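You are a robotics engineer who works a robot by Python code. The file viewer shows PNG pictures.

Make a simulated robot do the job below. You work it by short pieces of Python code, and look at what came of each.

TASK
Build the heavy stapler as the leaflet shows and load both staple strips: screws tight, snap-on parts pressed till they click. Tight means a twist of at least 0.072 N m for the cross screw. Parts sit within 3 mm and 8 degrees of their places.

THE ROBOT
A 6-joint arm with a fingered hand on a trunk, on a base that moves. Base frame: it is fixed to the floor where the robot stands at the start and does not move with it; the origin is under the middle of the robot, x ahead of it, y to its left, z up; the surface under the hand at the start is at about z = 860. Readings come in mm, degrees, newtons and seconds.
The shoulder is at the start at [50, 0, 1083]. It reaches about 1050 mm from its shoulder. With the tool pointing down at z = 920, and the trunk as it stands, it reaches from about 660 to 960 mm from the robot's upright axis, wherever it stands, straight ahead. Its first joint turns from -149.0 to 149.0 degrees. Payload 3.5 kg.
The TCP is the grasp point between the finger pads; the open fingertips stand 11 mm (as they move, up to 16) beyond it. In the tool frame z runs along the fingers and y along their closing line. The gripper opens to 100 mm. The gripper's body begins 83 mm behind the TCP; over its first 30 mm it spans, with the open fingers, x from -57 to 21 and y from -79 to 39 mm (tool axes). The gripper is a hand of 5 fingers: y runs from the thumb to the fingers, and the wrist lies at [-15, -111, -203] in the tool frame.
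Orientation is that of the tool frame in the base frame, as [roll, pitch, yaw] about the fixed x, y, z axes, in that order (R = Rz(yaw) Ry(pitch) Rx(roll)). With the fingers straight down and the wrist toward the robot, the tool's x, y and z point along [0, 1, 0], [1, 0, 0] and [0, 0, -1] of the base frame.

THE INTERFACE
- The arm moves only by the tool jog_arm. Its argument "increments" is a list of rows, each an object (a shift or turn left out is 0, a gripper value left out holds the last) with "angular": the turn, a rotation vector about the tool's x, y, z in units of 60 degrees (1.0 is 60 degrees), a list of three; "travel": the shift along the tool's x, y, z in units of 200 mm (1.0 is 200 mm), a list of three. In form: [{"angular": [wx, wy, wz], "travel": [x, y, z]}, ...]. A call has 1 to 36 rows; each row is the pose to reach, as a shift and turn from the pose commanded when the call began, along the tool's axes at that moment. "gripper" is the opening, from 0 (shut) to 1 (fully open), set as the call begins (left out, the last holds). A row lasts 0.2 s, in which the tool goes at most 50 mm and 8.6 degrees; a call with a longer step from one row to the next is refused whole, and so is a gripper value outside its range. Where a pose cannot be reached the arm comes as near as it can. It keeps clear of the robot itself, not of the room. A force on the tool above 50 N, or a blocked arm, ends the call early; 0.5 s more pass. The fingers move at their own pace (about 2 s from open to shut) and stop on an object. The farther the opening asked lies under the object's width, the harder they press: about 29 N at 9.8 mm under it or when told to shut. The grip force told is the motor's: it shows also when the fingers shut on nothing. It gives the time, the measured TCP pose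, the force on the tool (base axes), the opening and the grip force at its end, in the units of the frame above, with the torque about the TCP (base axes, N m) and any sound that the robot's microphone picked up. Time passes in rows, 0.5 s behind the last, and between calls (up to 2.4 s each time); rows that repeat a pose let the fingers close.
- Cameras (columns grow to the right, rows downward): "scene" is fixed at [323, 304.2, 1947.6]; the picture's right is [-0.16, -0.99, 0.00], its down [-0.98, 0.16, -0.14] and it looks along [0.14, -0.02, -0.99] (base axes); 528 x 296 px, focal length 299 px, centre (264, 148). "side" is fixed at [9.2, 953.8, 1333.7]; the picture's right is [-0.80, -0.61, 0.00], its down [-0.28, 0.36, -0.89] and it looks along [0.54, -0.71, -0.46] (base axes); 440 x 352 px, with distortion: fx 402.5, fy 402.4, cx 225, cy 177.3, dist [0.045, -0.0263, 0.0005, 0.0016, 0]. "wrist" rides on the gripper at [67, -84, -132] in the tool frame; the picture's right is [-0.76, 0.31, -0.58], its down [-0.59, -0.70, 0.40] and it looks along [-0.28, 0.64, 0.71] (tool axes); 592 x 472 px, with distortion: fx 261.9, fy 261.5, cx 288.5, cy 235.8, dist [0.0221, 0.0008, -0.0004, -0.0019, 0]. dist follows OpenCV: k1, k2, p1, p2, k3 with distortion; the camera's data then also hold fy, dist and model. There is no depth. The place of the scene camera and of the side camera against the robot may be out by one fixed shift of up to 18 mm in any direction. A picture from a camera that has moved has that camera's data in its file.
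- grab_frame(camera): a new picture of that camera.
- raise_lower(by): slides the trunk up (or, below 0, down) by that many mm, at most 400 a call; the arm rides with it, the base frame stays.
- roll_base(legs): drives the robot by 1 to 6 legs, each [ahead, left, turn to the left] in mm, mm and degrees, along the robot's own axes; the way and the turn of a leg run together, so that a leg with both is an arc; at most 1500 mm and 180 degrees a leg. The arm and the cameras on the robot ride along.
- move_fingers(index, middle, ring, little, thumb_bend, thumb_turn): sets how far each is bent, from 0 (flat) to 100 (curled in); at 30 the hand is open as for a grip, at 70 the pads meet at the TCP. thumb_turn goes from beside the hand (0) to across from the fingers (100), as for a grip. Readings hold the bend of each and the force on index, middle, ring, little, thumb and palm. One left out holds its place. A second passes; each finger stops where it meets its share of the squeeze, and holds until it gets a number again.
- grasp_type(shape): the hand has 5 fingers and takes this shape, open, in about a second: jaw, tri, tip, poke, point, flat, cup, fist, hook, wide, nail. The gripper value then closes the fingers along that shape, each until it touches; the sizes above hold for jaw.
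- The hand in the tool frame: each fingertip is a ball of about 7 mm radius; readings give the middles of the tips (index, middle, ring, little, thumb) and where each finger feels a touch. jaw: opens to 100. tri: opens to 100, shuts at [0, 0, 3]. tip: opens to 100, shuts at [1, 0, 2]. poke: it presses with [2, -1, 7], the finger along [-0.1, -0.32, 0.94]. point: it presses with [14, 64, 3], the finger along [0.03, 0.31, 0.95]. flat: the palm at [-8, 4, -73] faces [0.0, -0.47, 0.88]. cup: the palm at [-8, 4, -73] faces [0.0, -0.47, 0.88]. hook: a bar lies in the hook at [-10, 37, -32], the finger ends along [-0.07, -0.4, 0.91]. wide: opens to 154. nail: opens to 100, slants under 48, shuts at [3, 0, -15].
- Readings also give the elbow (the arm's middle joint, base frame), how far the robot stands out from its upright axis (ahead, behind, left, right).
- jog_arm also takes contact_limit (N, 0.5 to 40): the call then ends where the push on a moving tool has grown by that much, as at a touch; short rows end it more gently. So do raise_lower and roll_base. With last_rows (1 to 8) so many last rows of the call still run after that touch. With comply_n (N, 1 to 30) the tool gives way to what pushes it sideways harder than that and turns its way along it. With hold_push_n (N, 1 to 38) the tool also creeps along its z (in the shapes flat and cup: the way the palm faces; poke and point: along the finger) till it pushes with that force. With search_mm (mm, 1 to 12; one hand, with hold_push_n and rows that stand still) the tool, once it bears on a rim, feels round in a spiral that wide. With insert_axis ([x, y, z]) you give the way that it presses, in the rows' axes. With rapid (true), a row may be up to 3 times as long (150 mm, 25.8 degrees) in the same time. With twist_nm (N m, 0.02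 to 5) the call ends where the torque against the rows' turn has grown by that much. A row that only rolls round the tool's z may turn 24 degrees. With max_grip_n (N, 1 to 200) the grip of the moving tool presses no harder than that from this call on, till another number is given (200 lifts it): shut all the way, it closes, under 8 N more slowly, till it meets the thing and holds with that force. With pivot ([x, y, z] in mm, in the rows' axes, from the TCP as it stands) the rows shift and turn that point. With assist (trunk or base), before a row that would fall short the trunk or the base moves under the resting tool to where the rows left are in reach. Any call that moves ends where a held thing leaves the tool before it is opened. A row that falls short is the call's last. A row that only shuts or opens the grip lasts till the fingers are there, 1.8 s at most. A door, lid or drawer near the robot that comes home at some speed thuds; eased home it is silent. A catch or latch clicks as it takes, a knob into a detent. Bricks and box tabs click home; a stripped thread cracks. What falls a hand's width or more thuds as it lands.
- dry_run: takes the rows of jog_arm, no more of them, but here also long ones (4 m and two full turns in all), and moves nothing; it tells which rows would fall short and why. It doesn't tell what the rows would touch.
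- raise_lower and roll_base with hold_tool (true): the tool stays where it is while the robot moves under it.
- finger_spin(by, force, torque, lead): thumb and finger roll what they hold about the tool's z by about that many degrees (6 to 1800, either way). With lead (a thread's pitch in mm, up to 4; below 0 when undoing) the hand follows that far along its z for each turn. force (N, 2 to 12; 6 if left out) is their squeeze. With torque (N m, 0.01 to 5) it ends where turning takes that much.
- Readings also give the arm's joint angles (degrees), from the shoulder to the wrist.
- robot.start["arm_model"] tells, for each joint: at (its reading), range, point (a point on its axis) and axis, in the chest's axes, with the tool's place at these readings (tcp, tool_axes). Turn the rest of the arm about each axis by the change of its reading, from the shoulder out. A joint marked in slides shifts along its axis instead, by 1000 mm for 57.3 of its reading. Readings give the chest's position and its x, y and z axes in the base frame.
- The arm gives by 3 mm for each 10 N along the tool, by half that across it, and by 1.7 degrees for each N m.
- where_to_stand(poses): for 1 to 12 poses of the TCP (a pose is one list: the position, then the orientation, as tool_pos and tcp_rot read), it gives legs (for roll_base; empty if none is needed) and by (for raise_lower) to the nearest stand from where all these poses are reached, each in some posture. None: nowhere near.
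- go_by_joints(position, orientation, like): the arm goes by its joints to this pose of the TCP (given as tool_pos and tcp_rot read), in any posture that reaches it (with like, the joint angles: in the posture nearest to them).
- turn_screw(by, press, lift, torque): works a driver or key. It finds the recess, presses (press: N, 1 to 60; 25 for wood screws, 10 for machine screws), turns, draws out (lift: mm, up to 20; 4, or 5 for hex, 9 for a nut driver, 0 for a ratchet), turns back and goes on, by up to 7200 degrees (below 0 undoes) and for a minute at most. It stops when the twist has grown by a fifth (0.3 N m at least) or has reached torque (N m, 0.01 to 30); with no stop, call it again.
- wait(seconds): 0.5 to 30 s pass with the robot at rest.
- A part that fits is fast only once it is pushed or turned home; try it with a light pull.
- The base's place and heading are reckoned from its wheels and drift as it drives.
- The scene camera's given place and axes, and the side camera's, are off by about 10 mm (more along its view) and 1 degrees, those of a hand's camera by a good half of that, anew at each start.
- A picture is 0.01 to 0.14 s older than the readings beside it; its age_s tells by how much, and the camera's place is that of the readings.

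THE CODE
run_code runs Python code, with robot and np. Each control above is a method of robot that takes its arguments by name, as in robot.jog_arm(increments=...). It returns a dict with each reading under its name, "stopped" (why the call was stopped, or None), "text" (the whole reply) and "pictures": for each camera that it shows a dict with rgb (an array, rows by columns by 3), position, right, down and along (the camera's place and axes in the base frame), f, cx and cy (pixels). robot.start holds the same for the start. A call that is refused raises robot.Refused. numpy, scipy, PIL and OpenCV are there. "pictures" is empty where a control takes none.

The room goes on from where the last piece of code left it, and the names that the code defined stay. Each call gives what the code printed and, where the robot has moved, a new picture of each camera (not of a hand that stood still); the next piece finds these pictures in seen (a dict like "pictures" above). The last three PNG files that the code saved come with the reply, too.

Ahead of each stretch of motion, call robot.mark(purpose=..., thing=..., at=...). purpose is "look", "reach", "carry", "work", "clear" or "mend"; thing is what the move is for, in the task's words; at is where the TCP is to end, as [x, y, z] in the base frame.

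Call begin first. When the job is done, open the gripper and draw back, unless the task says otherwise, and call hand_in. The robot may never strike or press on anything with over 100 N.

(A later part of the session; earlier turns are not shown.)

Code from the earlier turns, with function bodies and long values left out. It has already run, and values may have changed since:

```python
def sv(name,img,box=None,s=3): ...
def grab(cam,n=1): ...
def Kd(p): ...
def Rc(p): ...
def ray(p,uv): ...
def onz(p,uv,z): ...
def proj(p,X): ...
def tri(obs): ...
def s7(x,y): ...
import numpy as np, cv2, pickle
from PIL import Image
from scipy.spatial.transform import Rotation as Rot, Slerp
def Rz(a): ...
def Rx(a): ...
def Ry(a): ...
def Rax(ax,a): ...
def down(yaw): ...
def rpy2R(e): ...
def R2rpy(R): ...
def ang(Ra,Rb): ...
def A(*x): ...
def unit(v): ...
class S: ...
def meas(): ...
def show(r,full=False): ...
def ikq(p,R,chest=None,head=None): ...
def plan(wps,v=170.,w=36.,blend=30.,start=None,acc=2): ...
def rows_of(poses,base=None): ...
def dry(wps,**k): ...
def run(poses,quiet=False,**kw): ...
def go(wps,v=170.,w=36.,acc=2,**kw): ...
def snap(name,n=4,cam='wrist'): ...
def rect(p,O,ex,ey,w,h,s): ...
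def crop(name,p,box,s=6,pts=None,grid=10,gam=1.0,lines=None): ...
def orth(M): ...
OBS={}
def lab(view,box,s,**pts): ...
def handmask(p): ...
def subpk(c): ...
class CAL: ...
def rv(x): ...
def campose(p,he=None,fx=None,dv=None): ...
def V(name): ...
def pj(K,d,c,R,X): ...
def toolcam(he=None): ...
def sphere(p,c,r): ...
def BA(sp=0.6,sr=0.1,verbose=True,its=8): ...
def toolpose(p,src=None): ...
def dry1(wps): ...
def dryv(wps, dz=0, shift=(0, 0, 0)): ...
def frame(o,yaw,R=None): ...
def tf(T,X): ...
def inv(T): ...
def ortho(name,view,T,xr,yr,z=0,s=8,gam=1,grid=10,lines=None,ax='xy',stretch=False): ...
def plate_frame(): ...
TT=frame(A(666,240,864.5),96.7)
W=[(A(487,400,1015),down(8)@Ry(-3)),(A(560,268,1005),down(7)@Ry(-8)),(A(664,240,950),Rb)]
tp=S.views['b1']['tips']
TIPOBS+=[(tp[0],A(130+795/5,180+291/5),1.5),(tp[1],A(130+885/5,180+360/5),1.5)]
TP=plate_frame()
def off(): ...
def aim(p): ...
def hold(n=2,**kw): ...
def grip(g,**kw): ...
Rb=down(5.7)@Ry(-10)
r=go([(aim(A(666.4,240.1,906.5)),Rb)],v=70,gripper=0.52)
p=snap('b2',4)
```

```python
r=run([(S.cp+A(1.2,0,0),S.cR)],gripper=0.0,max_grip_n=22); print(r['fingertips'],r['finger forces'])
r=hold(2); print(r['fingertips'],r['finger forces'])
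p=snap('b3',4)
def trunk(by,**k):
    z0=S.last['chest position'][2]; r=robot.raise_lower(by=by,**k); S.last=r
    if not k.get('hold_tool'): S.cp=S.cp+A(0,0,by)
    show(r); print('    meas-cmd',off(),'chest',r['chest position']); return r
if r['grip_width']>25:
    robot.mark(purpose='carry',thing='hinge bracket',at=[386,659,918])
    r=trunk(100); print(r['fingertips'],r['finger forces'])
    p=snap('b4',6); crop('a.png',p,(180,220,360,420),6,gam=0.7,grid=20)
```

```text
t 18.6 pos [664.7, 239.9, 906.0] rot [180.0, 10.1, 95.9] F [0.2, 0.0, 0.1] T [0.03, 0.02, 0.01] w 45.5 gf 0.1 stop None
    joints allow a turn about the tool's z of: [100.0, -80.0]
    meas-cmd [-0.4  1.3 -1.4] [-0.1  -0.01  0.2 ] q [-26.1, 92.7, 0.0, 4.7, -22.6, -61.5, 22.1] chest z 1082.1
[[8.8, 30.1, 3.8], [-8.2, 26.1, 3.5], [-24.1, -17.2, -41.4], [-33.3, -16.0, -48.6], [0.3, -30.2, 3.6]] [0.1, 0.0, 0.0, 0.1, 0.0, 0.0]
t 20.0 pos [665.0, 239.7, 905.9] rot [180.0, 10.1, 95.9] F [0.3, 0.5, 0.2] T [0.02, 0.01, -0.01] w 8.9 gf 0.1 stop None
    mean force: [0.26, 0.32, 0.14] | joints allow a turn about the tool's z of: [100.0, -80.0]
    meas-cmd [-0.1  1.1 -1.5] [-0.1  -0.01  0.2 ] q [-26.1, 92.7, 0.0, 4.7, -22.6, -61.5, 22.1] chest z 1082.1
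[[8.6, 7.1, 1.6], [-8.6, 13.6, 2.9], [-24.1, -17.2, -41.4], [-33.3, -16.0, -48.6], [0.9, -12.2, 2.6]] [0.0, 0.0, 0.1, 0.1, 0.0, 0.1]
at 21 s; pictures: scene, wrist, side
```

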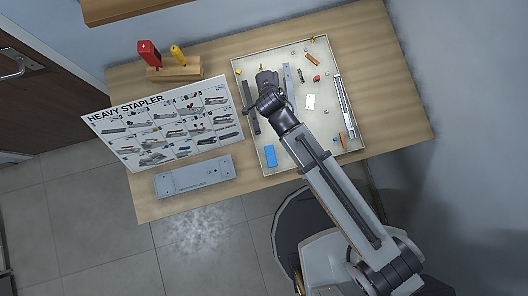

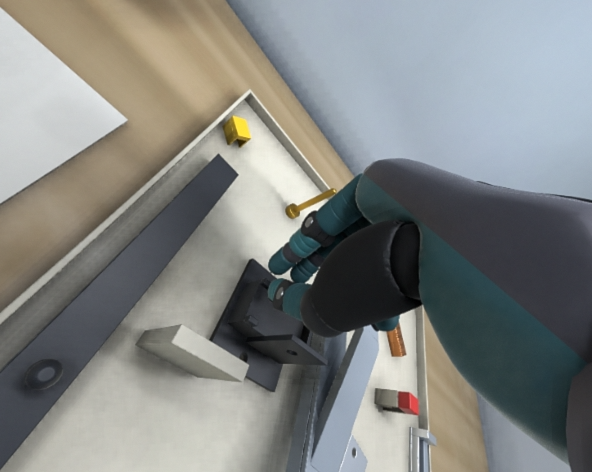

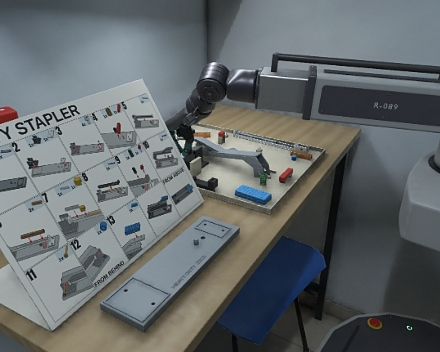

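```python
r=robot.grab_frame(camera='wrist')
ims=[]
for v in ('b2','b3'):
    p=V(v); names=('brNL','brFL','brNR','brhN','cFoL','cFoR','cNoL','ckFh','ckNh','whFR','whNR')
    pts=proj(p,[CAL.X[n] for n in names]); L=[sphere(toolcam(),c,7) for c in p['tips'][[0,1,4]]]
    ims.append(crop(None,p,(200,220,340,400),6,gam=0.6,grid=20,pts=pts,lines=L)); print(v,p['position'],p['tp'],S.views[v]['position'])
Image.fromarray(np.hstack(ims)).save('a.png')
q=grab('side',4); crop('b.png',q,(160,100,240,200),10,gam=.6)
```

```text
b2 [ 570.95  316.24 1023.12] [664.6 239.8 905.6] [ 572.7  319.5 1023.8]
b3 [ 571.19  316.08 1023.35] [665.  239.7 905.9] [ 573.   319.3 1024.1]
at 21 s; pictures: a.png, b.png
```

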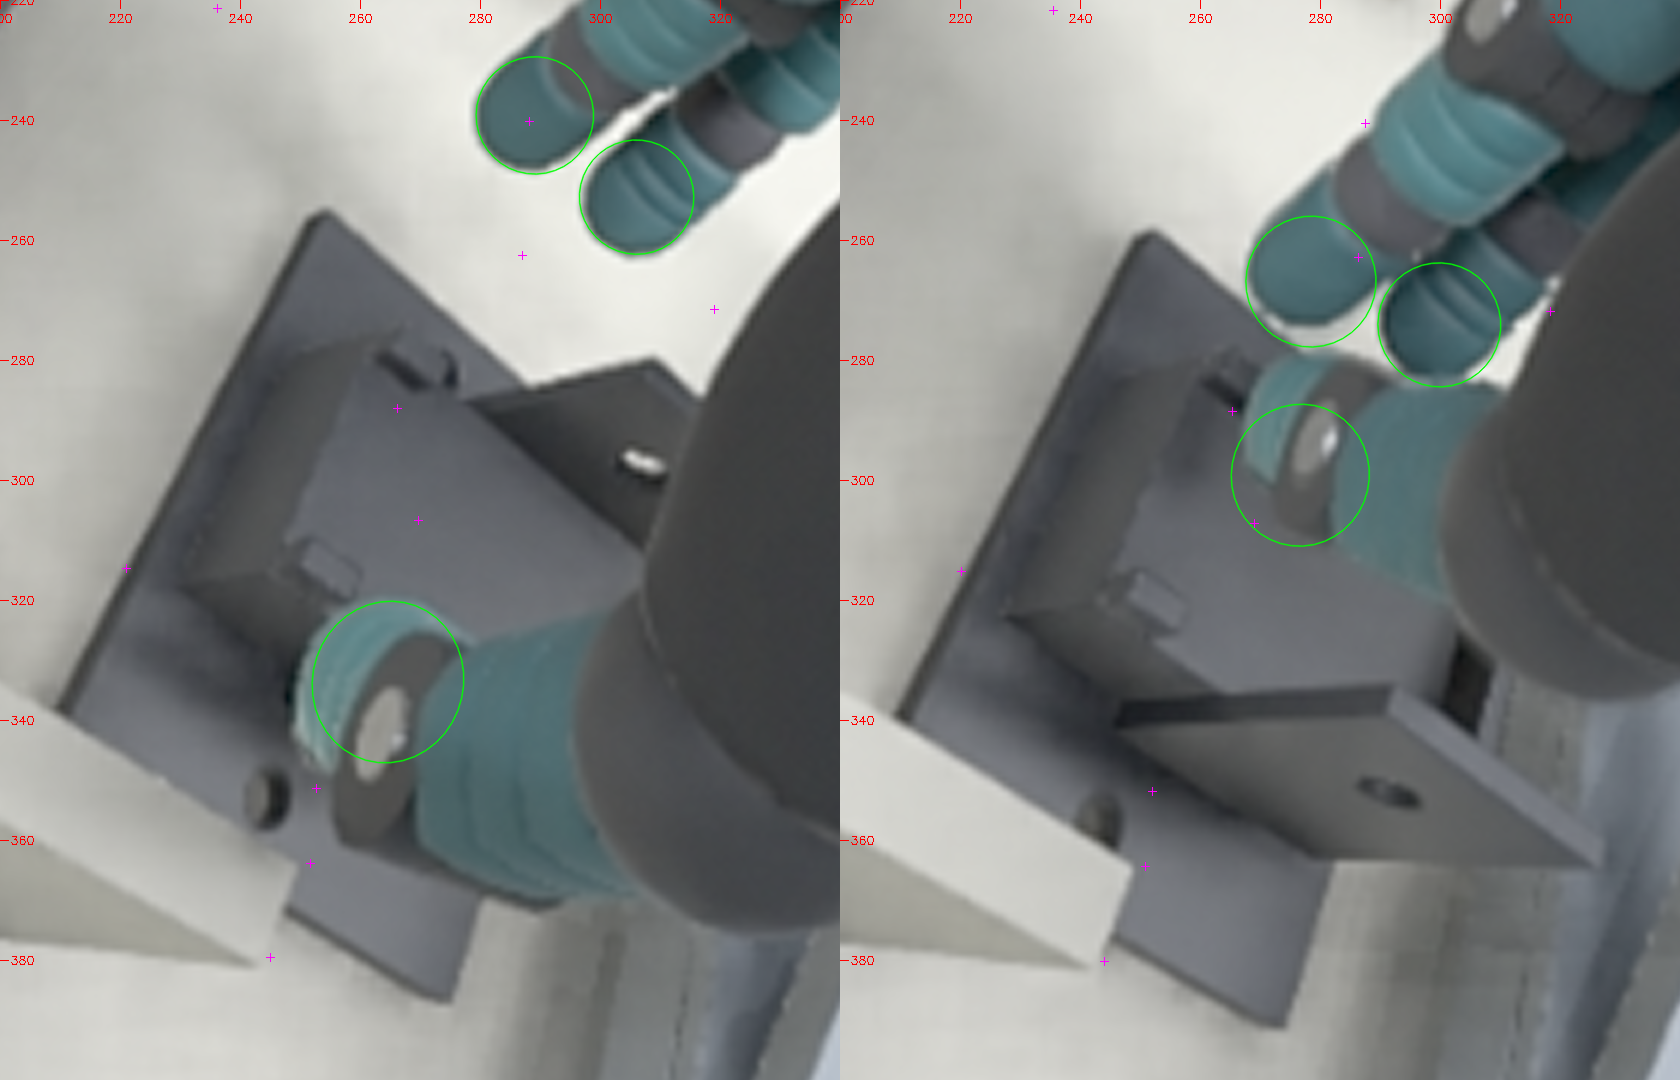

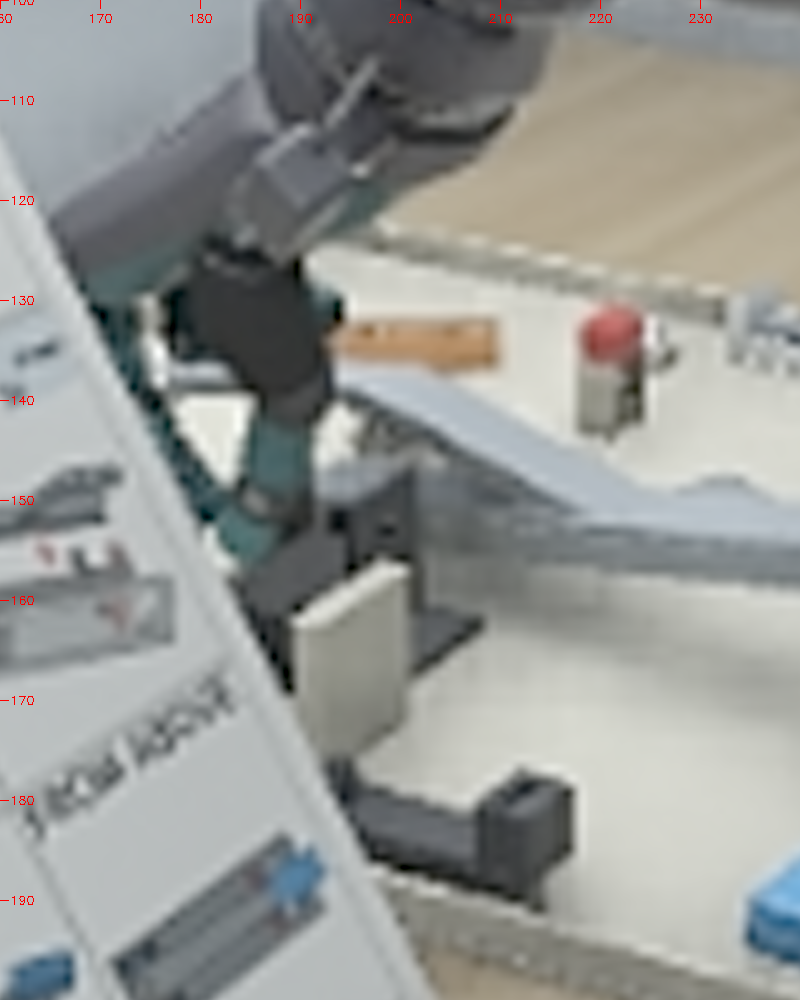

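```python
p=V('b2')
for n,q,z in (('FL',(446,328),869),('NR',(571,1120),869),('hN',(388,917),869),('cFoL',(776,477),912.5),('ckFh',(765,580),898.5)):
    print('b2',n,onz(p,(180+q[0]/6,200+q[1]/6),z))
p=V('b3')
for n,q,z in (('FL',(1153,229),869),('NR',(1287,1027),869),('cNoL',(1389,716),912),('cNiL',(1396,686),912),('cNoR',(1600,866),912),('ckNh',(1388,792),899)):
    print('b3',n,onz(p,(200+(q[0]-840)/6,220+q[1]/6),z))
ps=plan([(A(663.9,238.6,907.4),Rb)],v=70,start=(A(664,240,950),down(5.9)@Ry(-10)))
for q,R in ps: print(q,R2rpy(R))
print(S.last['text'])
```

```text
b2 FL [689.02 253.87 869.  ]
b2 NR [625.1  186.08 869.  ]
b2 hN [628.8  220.54 869.  ]
b2 cFoL [674.66 229.51 912.5 ]
b2 ckFh [675.43 213.98 898.5 ]
b3 FL [685.93 253.49 869.  ]
b3 NR [623.14 184.84 869.  ]
b3 cNoL [635.3  223.72 912.  ]
b3 cNiL [638.06 224.3  912.  ]
b3 cNoR [639.94 190.68 912.  ]
b3 ckNh [636.56 209.32 899.  ]
[663.99 239.9  947.1 ] [180.    10.    95.89]
[663.98 239.67 939.86] [180.    10.    95.85]
[663.95 239.3  928.7 ] [180.   10.   95.8]
[663.92 238.93 917.54] [180.    10.    95.75]
[663.91 238.7  910.3 ] [180.    10.    95.71]
[663.9 238.6 907.4] [180.   10.   95.7]
time_s: 20.0
tool_pos: [665.0, 239.7, 905.9]
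tcp_rot: [180.0, 10.1, 95.9]
ft_force: [0.3, 0.5, 0.2]
mean force: [0.26, 0.32, 0.14]
wrist_torque: [0.02, 0.01, -0.01]
grip_width: 8.9
gripper_force: 0.1
shape: tri
bend: [70.0, 64.0, 94.0, 96.0, 67.0, 100.0]
finger forces: [0.0, 0.0, 0.1, 0.1, 0.0, 0.1]
fingertips: [[8.6, 7.1, 1.6], [-8.6, 13.6, 2.9], [-24.1, -17.2, -41.4], [-33.3, -16.0, -48.6], [0.9, -12.2, 2.6]]
joint angles: [-26.1, 92.7, 0.0, 4.7, -22.6, -61.5, 22.1]
elbow: [464.0, 204.1, 1106.2]
joints allow a turn about the tool's z of: [100.0, -80.0]
trunk travel left (down, up): [-578.0, 132.0]
robot x, y, heading: [-2.1, -5.2, -0.3]
stands out: [718.0, 310.0, 341.0, 310.0]
chest position: [0.6, 1.1, 1082.1]
chest axes: [[1.0, 0.0, 0.0007], [0.0, 1.0, -0.0012], [-0.0007, 0.0012, 1.0]]
at 21 s; pictures: none, as the robot has not moved
```

```python
robot.mark(purpose='mend',thing='hinge bracket',at=[655.6,210.3,906])
OFF=A(0.5,1.3,-1.5)
Rb=down(7.9)@Ry(-10); c=A(655.6,210.3,906)-OFF
r=go([(S.cp+A(0,2,26),None,40),(c+A(0,0,26),Rb,40),(c,Rb,45)],gripper=0.53)
p=snap('b4',4); p=V('b4')
def box_lines(x0,x1,y0,y1,z0,z1):
    c=lambda z:[(x0,y0,z),(x1,y0,z),(x1,y1,z),(x0,y1,z),(x0,y0,z)]
    return [np.array(c(z0)),np.array(c(z1))]+[np.array([(x,y,z0),(x,y,z1)]) for x in(x0,x1) for y in(y0,y1)]
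def rectl(x0,x1,y0,y1,z): return [np.array([(x0,y0,z),(x1,y0,z),(x1,y1,z),(x0,y1,z),(x0,y0,z)])]
def circ(c,r,ax=2):
    t=np.linspace(0,2*np.pi,25); e=np.eye(3); a,b=[e[i] for i in range(3) if i!=ax]
    return [np.array(c)+r*(np.cos(t)[:,None]*a+np.sin(t)[:,None]*b)]
def dens(L,n=6): return np.vstack([np.linspace(a,b,n) for a,b in zip(L[:-1],L[1:])])
def ovl(p,T,M,col=(0,255,0)): return [(proj(p,tf(T,dens(L))),col) for L in M]
MB=rectl(-34,26,-36,36,3)+circ((0,28,3),3)+circ((0,-28,3),3)+rectl(-29.5,4.5,15,18,46.3)+rectl(-29.5,4.5,-18,-15,46.3)+circ((-12.5,18,33),3,1)+circ((-12.5,-15,33),3,1)
TB=frame(A(655.6,209.7,866)+Rz(97.9)@A(12.5,0,0),97.9)
crop('a.png',p,(180,200,380,400),6,gam=0.7,grid=20,lines=ovl(p,TB,MB))
```

```text
t 23.4 pos [655.6, 209.6, 905.7] rot [-179.9, 10.3, 97.7] F [0.5, 0.4, 0.0] T [0.0, -0.01, 0.01] w 54.4 gf 0.1 stop None
    joints allow a turn about the tool's z of: [100.0, -80.0]
    meas-cmd [ 0.5  0.6 -1.8] [-0.31  0.06 -0.22] q [-23.5, 92.7, 0.0, 3.4, -20.4, -59.8, 17.6] chest z 1082.1
at 23 s; pictures: scene, wrist, side, a.png
```

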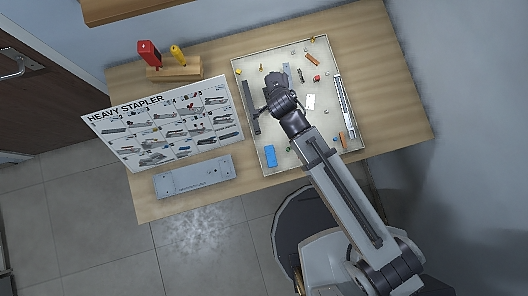

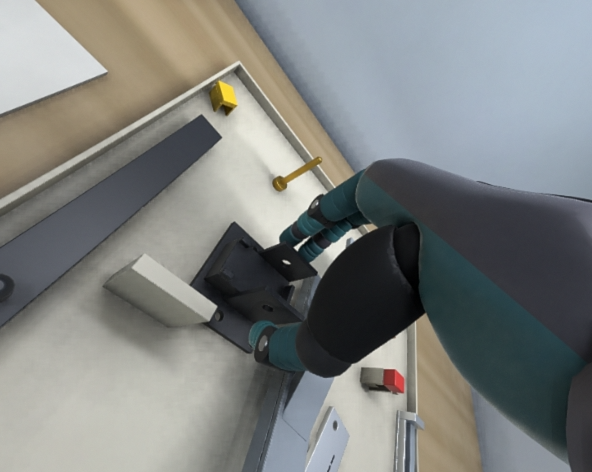

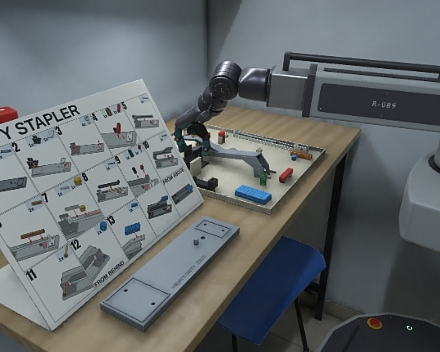

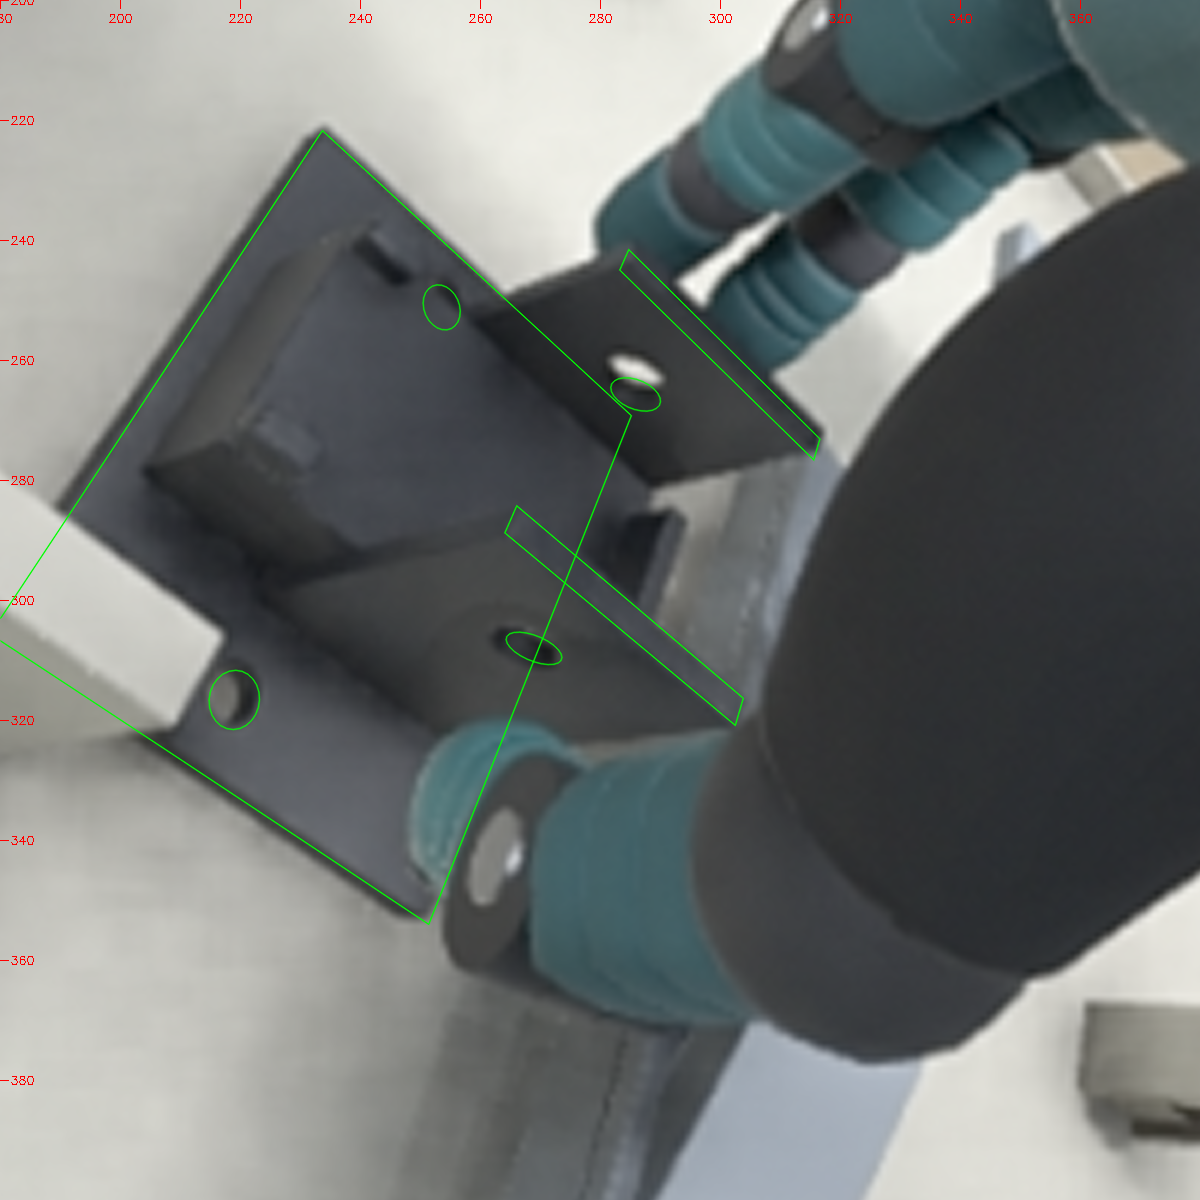

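```python
robot.mark(purpose='reach',thing='hinge bracket',at=[655.6,210,906])
r=grip(0.0,max_grip_n=22)
p=snap('b5',4)
if r['grip_width']>25 and r['gripper_force']>3:
    robot.mark(purpose='carry',thing='hinge bracket',at=[386,659,918])
    r=trunk(100); print(r['fingertips'],r['finger forces'])
    p=snap('b6',6)
TH=inv(frame(S.views['b5']['tp'],0,S.views['b5']['tR']))@TB
ims=[]
for v in ('b5','b6'):
    if v in S.views: ims.append(crop(None,S.views[v],(170,210,320,370),5.5,gam=0.6,grid=20,lines=ovl(toolcam(),TH,MB)))
Image.fromarray(np.hstack(ims)).save('a.png')
```

```text
t 25.7 pos [656.4, 209.3, 906.1] rot [180.0, 10.3, 97.6] F [-0.5, 0.4, 0.3] T [-0.07, 0.0, -0.01] w 29.8 gf 21.8 stop None
    mean force: [-0.02, 0.02, 0.22] | touch: [[7.7, 20.7, 4.2], [-7.9, 20.4, 4.3], -, -, [2.3, -18.0, 3.0]] | joints allow a turn about the tool's z of: [100.0, -80.0]
    meas-cmd [ 1.3  0.3 -1.4] [-0.3  -0.04 -0.3 ] q [-23.5, 92.8, 0.0, 3.4, -20.4, -59.8, 17.6] chest z 1082.1
    tips [[8.4, 25.6, 4.3], [-7.6, 23.5, 4.6], [-23.8, -18.1, -48.9], [-30.9, -18.3, -58.6], [1.3, -23.0, 3.7]] ff [6.6, 14.5, 0.0, 0.0, 20.7, 0.1]
t 27.4 pos [655.8, 209.3, 1005.8] rot [180.0, 10.3, 97.6] F [-0.2, 0.8, -1.5] T [-0.02, -0.01, -0.04] w 28.9 gf 21.9 stop None
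    touch: [[7.6, 20.9, 4.3], [-8.5, 20.4, 5.5], -, -, [-0.2, -18.1, 3.0]]
    meas-cmd [ 0.7  0.3 -1.7] chest [-0.9, 1.6, 1180.8]
[[7.5, 25.5, 4.6], [-7.6, 23.5, 4.6], [-23.2, -19.2, -54.0], [-31.9, -17.3, -61.4], [0.8, -21.9, 2.5]] [6.1, 15.3, 0.1, 0.1, 21.3, 0.0]
at 27 s; pictures: scene, wrist, side, a.png
```

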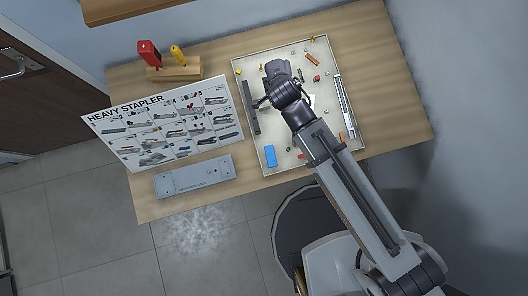

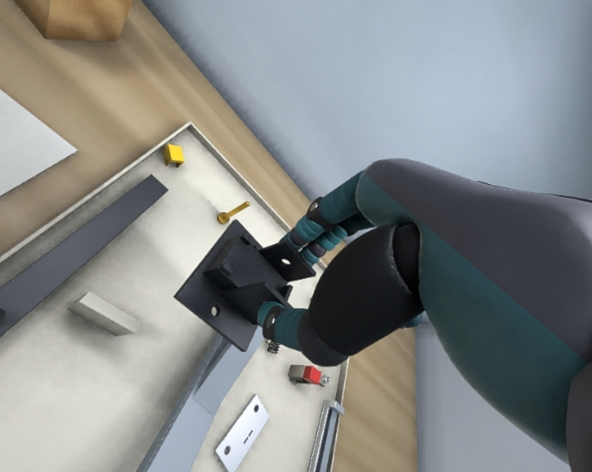

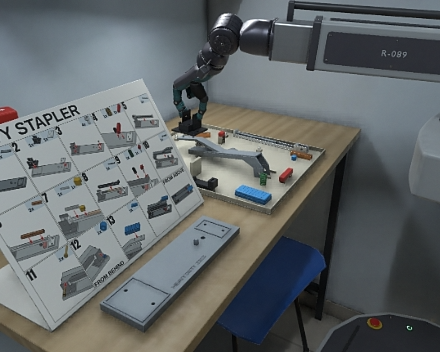

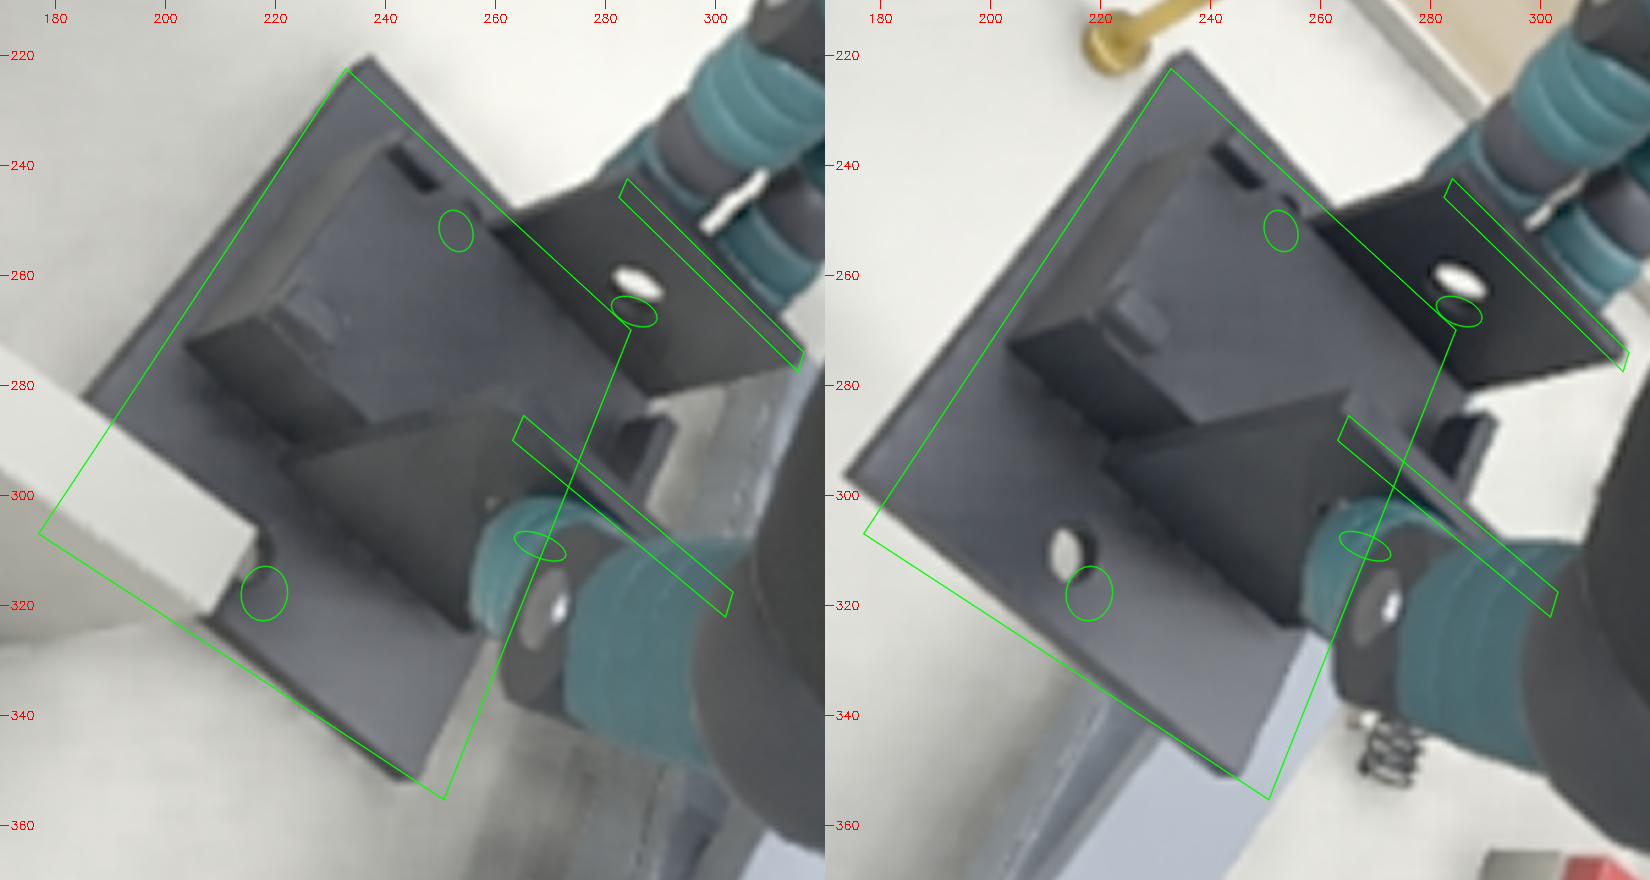

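```python
ef=r'''
from scipy.ndimage import map_coordinates
class Box:
    def __init__(s,x0,x1,y0,y1,z0,z1,T=None,edges=True): s.lo=A(x0,y0,z0); s.hi=A(x1,y1,z1); s.T=np.eye(4) if T is None else T; s.e=edges
    def segs(s):
        if not s.e: return []
        out=[]
        for a in range(3):
            b,c=[i for i in range(3) if i!=a]
            for u in (s.lo[b],s.hi[b]):
                for v in (s.lo[c],s.hi[c]):
                    p=np.zeros(3);p[b]=u;p[c]=v;q=p.copy();p[a]=s.lo[a];q[a]=s.hi[a]; out.append((tf(s.T,p),tf(s.T,q)))
        return out
    def hit(s,P,c,eps=0.08):
        Ti=inv(s.T); P=tf(Ti,P); d=tf(Ti,c)-P; d=np.where(np.abs(d)<1e-9,1e-9,d)
        t0=(s.lo+eps-P)/d; t1=(s.hi-eps-P)/d; a=np.minimum(t0,t1).max(1); b=np.maximum(t0,t1).min(1)
        return (b>np.maximum(a,0))&(a<1)
class Cur:
    def __init__(s,pts): s.p=np.array(pts[0] if isinstance(pts,list) and len(pts)==1 else pts,float)
    def segs(s): return list(zip(s.p[:-1],s.p[1:]))
    def hit(s,P,c): return np.zeros(len(P),bool)
def samples(M,step=1.5,cnt=None):
    P=[];D=[];N=[]
    k=0
    for b in M:
        for p,q in b.segs():
            L=np.linalg.norm(q-p); n=max(1,int(L/step)) if cnt is None else cnt[k]; k+=1; N.append(n)
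            t=(np.arange(n)+.5)/n; P.append(p+t[:,None]*(q-p)); D.append(np.tile((q-p)/max(L,1e-9),(n,1)))
    return np.vstack(P),np.vstack(D),N
def visible(M,P,T,p):
    c=tf(inv(T),p['position']); vis=np.ones(len(P),bool)
    for b in M: vis&=~b.hit(P,c)
    return vis
def dT(x,piv=np.zeros(3)):
    T=np.eye(4); T[:3,:3]=rv(x[3:6]); T[:3,3]=x[:3]+piv-T[:3,:3]@piv; return T
def polymask(p,polys):
    m=np.zeros(p['rgb'].shape[:2],np.uint8)
    for q in polys or []: cv2.fillPoly(m,[np.array(q,np.int32)],1)
    return m>0
def tealmask(p,d=3):
    f=cv2.GaussianBlur(p['f32'],(0,0),0.7); r,g,b=f[...,0],f[...,1],f[...,2]
    m=((g>r*1.3+3)&(b>r*1.3+3)&(b<g*1.25)).astype(np.uint8)
    return cv2.dilate(m,np.ones((2*d+1,2*d+1),np.uint8))>0
def efit(Mf,T,views,pri=(3,3,3,3,3,3),par=(),ppri=(),rs=(4,3,2,1.5,1.2,1.2),piv=(0,0,0),masks=None,thr=4,out=True,sig=0.35,Ts=None):
    """Mf(par)->model; T: model->frame of the views; pose change is in the model's axes"""
    par=np.array(par,float); pr=np.r_[pri,ppri].astype(float); x=np.zeros(len(pr)); piv=np.array(piv,float)
    mk=(lambda q:Mf(q)) if callable(Mf) else (lambda q:Mf)
    P0,D0,cnt=samples(mk(par)); dP=[]
    for j in range(len(par)):
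        q=par.copy();q[j]+=0.01; dP.append((samples(mk(q),cnt=cnt)[0]-P0)/0.01)
    def pts(x): return tf(T@dT(x,piv),P0+sum(d*a for d,a in zip(dP,x[6:])) if dP else P0)
    MS=[(polymask(p,masks[i] if masks else None)|(tealmask(p) if 'fixed' not in p else False)) for i,p in enumerate(views)]
    for r in rs:
        Tc=T@dT(x,piv); M=mk(par+x[6:]); X=pts(x); H=np.diag(1/pr**2); g=x/pr**2; st=[]
        for p,m in zip(views,MS):
            pj_=lambda X:pj(*Kd(p),np.array(p['position']),Rc(p),X)
            vis=visible(M,tf(inv(Tc),X),Tc,p); u=pj_(X); t=pj_(X+0.2*D0@Tc[:3,:3].T)-u; tl=np.linalg.norm(t,axis=1); n=np.c_[-t[:,1],t[:,0]]/tl[:,None]
            h,w=m.shape; vis&=(u[:,0]>3)&(u[:,0]<w-4)&(u[:,1]>3)&(u[:,1]<h-4)&(((X-p['position'])@p['along'])>10); ui=np.clip(np.round(u).astype(int),0,[w-1,h-1]); vis&=~m[ui[:,1],ui[:,0]]
            i=np.where(vis)[0]
            if len(i)==0: continue
            ds=np.arange(-r-.5,r+.51,0.25); Q=u[i,None]+ds[None,:,None]*n[i,None]; tt=t[i]/tl[i,None]
            prof=sum(np.stack([map_coordinates(p['f32'][...,c],[Q[...,1]+k*tt[:,1:2],Q[...,0]+k*tt[:,0:1]],order=1) for c in range(3)],-1) for k in(-1,0,1))/3
            G=np.linalg.norm(prof[:,4:]-prof[:,:-4],axis=2)/1.732; dd=ds[2:-2]; Gw=G*np.exp(-(dd/(1.5*r))**2/2)
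            k=Gw.argmax(1); ok=(k>0)&(k<len(dd)-1); gm=G[np.arange(len(i)),k]; ok&=gm>thr
            wv=np.clip(G-0.6*gm[:,None],0,None)*(np.abs(dd[None]-dd[k][:,None])<=1.0); e=(wv*dd).sum(1)/np.maximum(wv.sum(1),1e-9)
            w_=ok*np.minimum(gm/25,1)/(1+(e/(0.35*r+0.1))**2)**2/sig**2/3
            J=np.stack([((pj_(pts(x+np.eye(len(x))[j]*1e-3)[i])-u[i])*n[i]).sum(1)/1e-3 for j in range(len(x))],1)
            H+=J.T@(J*w_[:,None]); g-=J.T@(w_*e); st.append((int(ok.sum()),round(float(np.sqrt((w_*e*e).sum()/w_.sum())),2)))
        x=x-np.linalg.solve(H,g)
    if out: print('fit dx',x[:6],'+-',np.sqrt(np.diag(np.linalg.inv(H)))[:6],'par',par+x[6:],st)
    return (T@dT(x,piv),par+x[6:]) if len(par) else T@dT(x,piv)
def draw(name,p,items,box=None,s=6,gam=0.7,pad=12,maxw=1100):
    U=[]
    for k,(M,T) in enumerate(items):
        P,_,_=samples(M,0.7); v=visible(M,P,T,p); U.append(pj(*Kd(p),np.array(p['position']),Rc(p),tf(T,P[v])))
    if box is None:
        u=np.vstack(U); h,w=p['rgb'].shape[:2]; lo=np.maximum(u.min(0)-pad,0); hi=np.minimum(u.max(0)+pad,[w,h]); box=(*lo,*hi); s=min(10,maxw/(hi-lo).max())
    box=[int(round(b)) for b in box]; im=crop(None,p,box,s,gam=gam,grid=20)
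    for k,u in enumerate(U):
        for q in (u-box[:2])*s: cv2.circle(im,(int(q[0]*16),int(q[1]*16)),12,[(0,255,0),(255,0,255),(255,160,0)][k%3],-1,cv2.LINE_AA,4)
    if name: Image.fromarray(im).save(name)
    return im
def hcat(name,ims):
    h=max(i.shape[0] for i in ims); Image.fromarray(np.hstack([np.pad(i,((0,h-i.shape[0]),(0,4),(0,0))) for i in ims])).save(name)
def TV(name):
    p=toolcam(); q=S.views[name]; p.update(rgb=q['rgb'],f32=q['f32']); return p
def Ttool(name=None):
    if name is None: t,R=meas()
    else:
        t,R=toolpose(S.views[name]); d=CAL.dv.get(name,np.zeros(6)); t=t+d[:3]; R=rv(d[3:])@R
    return frame(t,0,R)
def pose(T):
    e=Rot.from_matrix(T[:3,:3]).as_euler('ZYX',degrees=True); return 'xyz %s yaw %.2f pitch %.2f roll %.2f'%(T[:3,3],*e)
'''
exec(ef)
def Mbr(q):
    x0,x1,hy,th,c0,c1,cy,ct,ch,bx,by,bh,ph=q
    return [Box(x0,x1,-hy,hy,0,th),Box(c0,c1,cy-ct,cy,th,ch),Box(c0,c1,-cy,-cy+ct,th,ch),Box(c0,bx,-by,by,th,bh),Cur(circ((0,28,th),3.1)),Cur(circ((0,-28,th),3.1))]+[Cur(circ(((c0+c1)/2,y,ph),3,1)) for y in(cy,cy-ct,-cy,-cy+ct)]
TB0=frame(A(666.4,239.5,866)+Rz(95.7)@A(12.5,0,0),95.7)
TB0,qb=efit(Mbr,TB0,[V('t2'),V('b1')],pri=(2,2,2,.01,.01,2),par=(-34,26,36,2.5,-29.5,4.5,18,3,46.3,22,14,21,33.5),ppri=[1.5]*13,rs=(3,2,2,1.5,1.2,1.2,1.2))
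print(pose(TB0))
hcat('a.png',[draw(None,V(v),[(Mbr(qb),TB0)],maxw=800) for v in('t2','b1')])
```

```text
fit dx [-0.22  0.12  1.76  0.   -0.    0.06] +- [0.16 0.05 0.21 0.01 0.01 0.07] par [-33.38  27.34  36.75   0.51 -28.85   4.56  18.78   3.09  45.03  22.63  15.18  19.34  32.83] [(621, 0.22), (581, 0.18)]
xyz [665.06 251.71 867.76] yaw 95.76 pitch -0.00 roll 0.00
at 27 s; pictures: a.png
```

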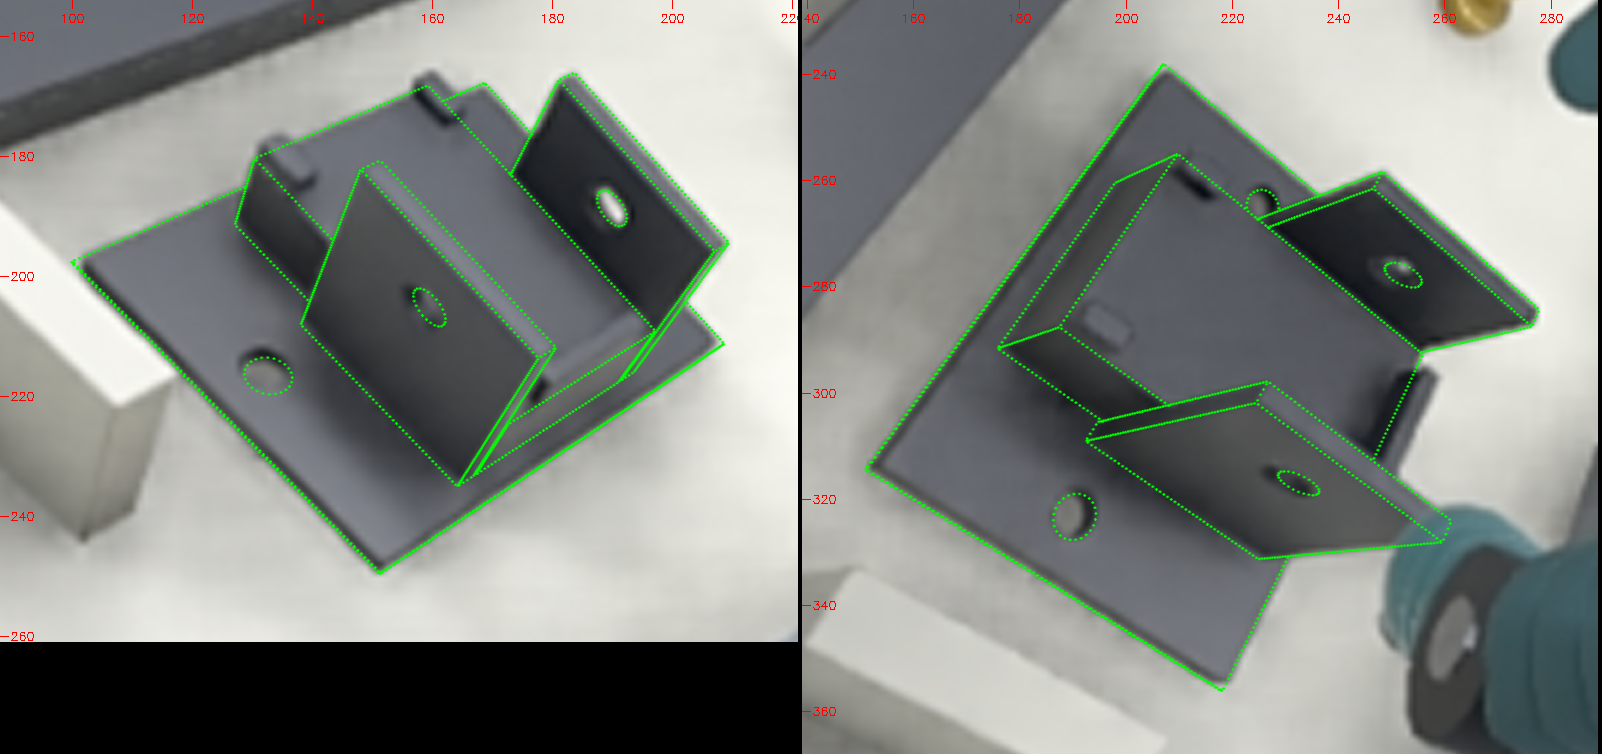

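```python
ef2=ef.replace("i=np.where(vis)[0]\n","""i=np.where(vis)[0]
            if len(i):
                cm=tf(inv(Tc),p['position']); hs=[]
                for sg in(-1,1):
                    far=tf(inv(Tc),p['position']+1500*ray(p,u[i]+sg*0.3*n[i])); hh=np.zeros(len(i),bool)
                    for b in M:
                        if isinstance(b,Box): hh|=b.hit(far,cm,0)
                    hs.append(hh)
                sil=~(hs[0]&hs[1])
                if sil.any() and (~sil).any():
                    from scipy.spatial import cKDTree
                    dn=cKDTree(u[i][sil]).query(u[i])[0]; i=i[sil|(dn>r+1.8)]
""")
exec(ef2)
def Mbr(q):
    x0,x1,hy,th,c0,c1,cy,ct,ch,bx,by,bh,ph=q
    return [Box(x0,x1,-hy,hy,0,th),Box(c0,c1,cy-ct,cy,th,ch),Box(c0,c1,-cy,-cy+ct,th,ch),Box(c0,bx,-by,by,th,bh),Box(c0,c0+3,-12,12,bh,bh+8,edges=False),Box(16,22,9,14,bh,bh+4,edges=False),Box(16,22,-14,-9,bh,bh+4,edges=False)]
TB0=frame(A(666.4,239.5,866)+Rz(95.7)@A(12.5,0,0),95.7)
TB0,qb=efit(Mbr,TB0,[V('t2'),V('b1')],pri=(2,2,2,.01,.01,2),par=(-34,26,36,3,-29.5,4.5,18,3,46.3,22,14,21,33.5),ppri=[.01,1.5,1.5,.3,1.5,1.5,1.5,.3,1.5,1.5,1.5,1.5,1],rs=(3,2,2,1.5,1.2,1.2,1.2))
print(pose(TB0))
MBR=Mbr(qb)
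TB=frame(A(655.6,209.7,TB0[2,3])+Rz(97.9)@A(12.5,0,0),97.9)
TB4=efit(MBR,TB,[V('b4')],pri=(3,3,3,2,2,3),masks=[[[(170,270),(222,303),(212,326),(170,335)]]]); print(pose(TB4))
TH=inv(Ttool('b5'))@TB4@dT(A(0,-2,0,0,0,-5))
TH=efit(MBR,TH,[TV('b6')],pri=(4,4,2,3,3,6),rs=(6,5,4,3,2,1.5,1.2,1.2)); print(pose(Ttool('b5')@TH),pose(Ttool('b6')@TH))
hcat('a.png',[draw(None,V('b1'),[(MBR,TB0)],maxw=800),draw(None,TV('b6'),[(MBR,TH)],maxw=800)])
```

```text
fit dx [ 0.71  0.18  0.14  0.   -0.    0.08] +- [0.08 0.06 0.22 0.01 0.01 0.08] par [-34.    25.97  36.16   3.23 -29.75   3.66  18.74   3.01  46.79  21.71  15.22  20.98  33.5 ] [(438, 0.18), (411, 0.14)]
xyz [664.91 252.63 866.14] yaw 95.78 pitch -0.00 roll 0.00
fit dx [ 0.93 -0.01  0.4   0.25  0.02 -0.5 ] +- [0.1  0.12 0.21 0.15 0.27 0.14] par [] [(300, 0.13)]
xyz [653.76 223.01 866.54] yaw 97.40 pitch 0.03 roll 0.25
fit dx [ 1.79  0.28  0.2   0.45 -1.69  1.7 ] +- [0.08 0.11 0.18 0.12 0.18 0.1 ] par [] [(330, 0.13)]
xyz [655.4  225.04 866.73] yaw 94.09 pitch -1.65 roll 0.67 xyz [654.85 225.26 966.11] yaw 94.12 pitch -1.70 roll 0.73
at 27 s; pictures: a.png
```

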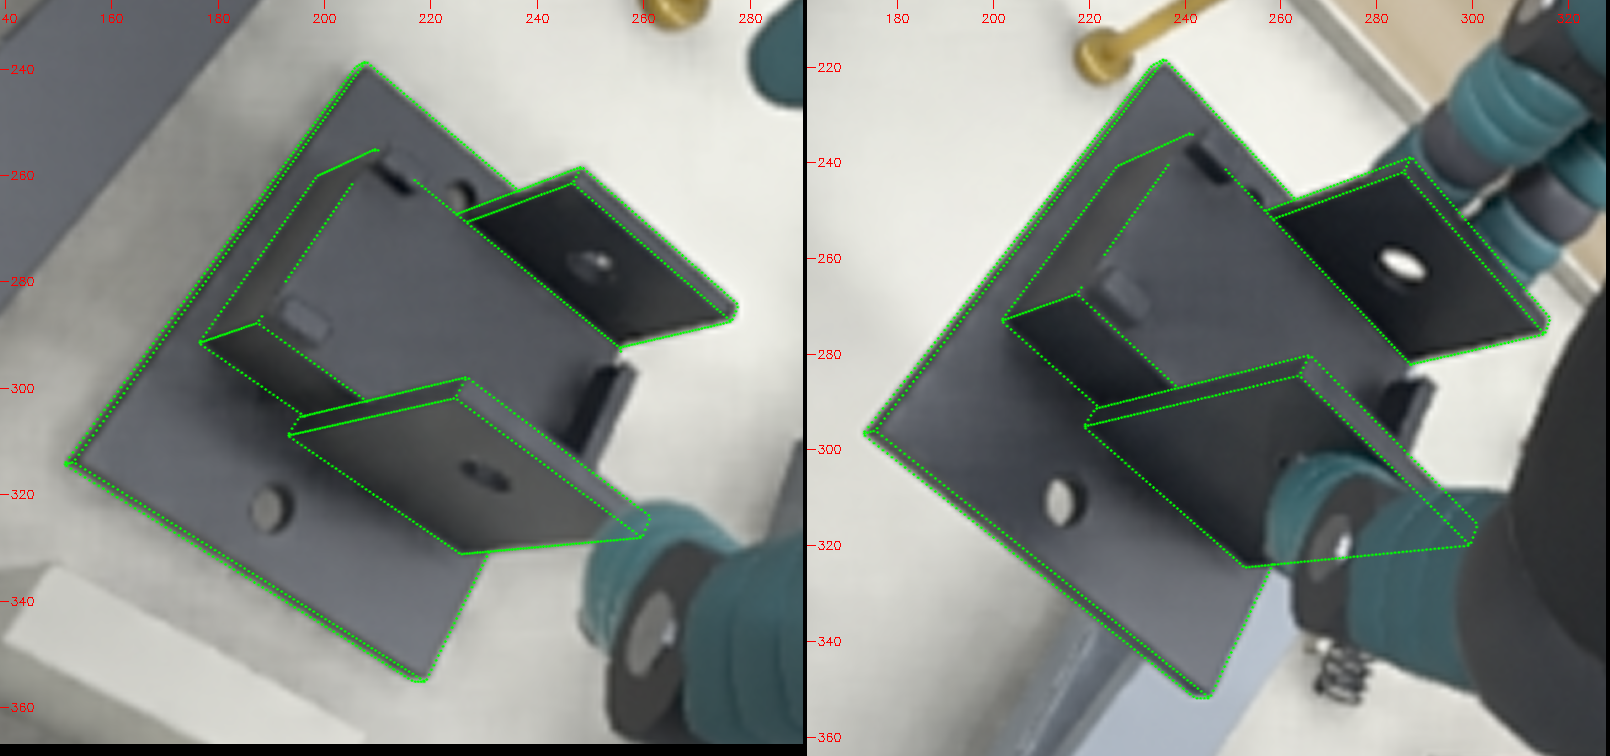

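```python
def toolfor(Tpart,TH): T=Tpart@inv(TH); return T[:3,3].copy(),orth(T[:3,:3])
def tr(x=0,y=0,z=0): return frame(A(x,y,z),0)
pt,Rt=toolfor(TP@tr(0.15,0,16),TH); print(pt,R2rpy(Rt),ikq(pt,Rt))
W=[(A(545,278,1005),down(60)@Ry(-10)),(A(465,400,992),down(113)@Ry(-10)),(A(412,560,968),down(160)@Ry(-10)),(pt-OFF+A(0,0,12),Rt),(pt-OFF,Rt,60)]
print([ikq(*w[:2]) for w in W]); dry(W)
```

```text
[386.04 661.69 934.85] [179.35  12.03 -79.95] {'L': 796, 'el': np.float64(-3.3), 'az': np.float64(55.3), 'j6': np.float64(105.5), 'ok': True}
[{'L': 464, 'el': np.float64(3.3), 'az': np.float64(24.3), 'j6': np.float64(58.5), 'ok': False}, {'L': 526, 'el': np.float64(1.5), 'az': np.float64(33.2), 'j6': np.float64(77.1), 'ok': True}, {'L': 680, 'el': np.float64(-0.9), 'az': np.float64(47.5), 'j6': np.float64(95.2), 'ok': True}, {'L': 794, 'el': np.float64(-2.3), 'az': np.float64(55.3), 'j6': np.float64(106.3), 'ok': True}, {'L': 794, 'el': np.float64(-3.2), 'az': np.float64(55.3), 'j6': np.float64(105.6), 'ok': True}]
29 would fall short: row 6, 7, 8, 9, 10, 11, 27, 28, 29 (row 6: joint 3 at its end (1 is at the shoulder); short by 6.0 mm and 2.0 degrees; another posture of the arm reaches the last pose; with assist the robot looks for a place from which the rows are in reach)
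fingertips at the last pose, as now bent (base frame): [[362.0, 650.0, 930.0], [361.0, 666.0, 932.0], [403.0, 676.0, 993.0], [400.0, 682.0, 1002.0], [408.0, 665.0, 932.0]]
at 27 s; pictures: scene, wrist, side
```

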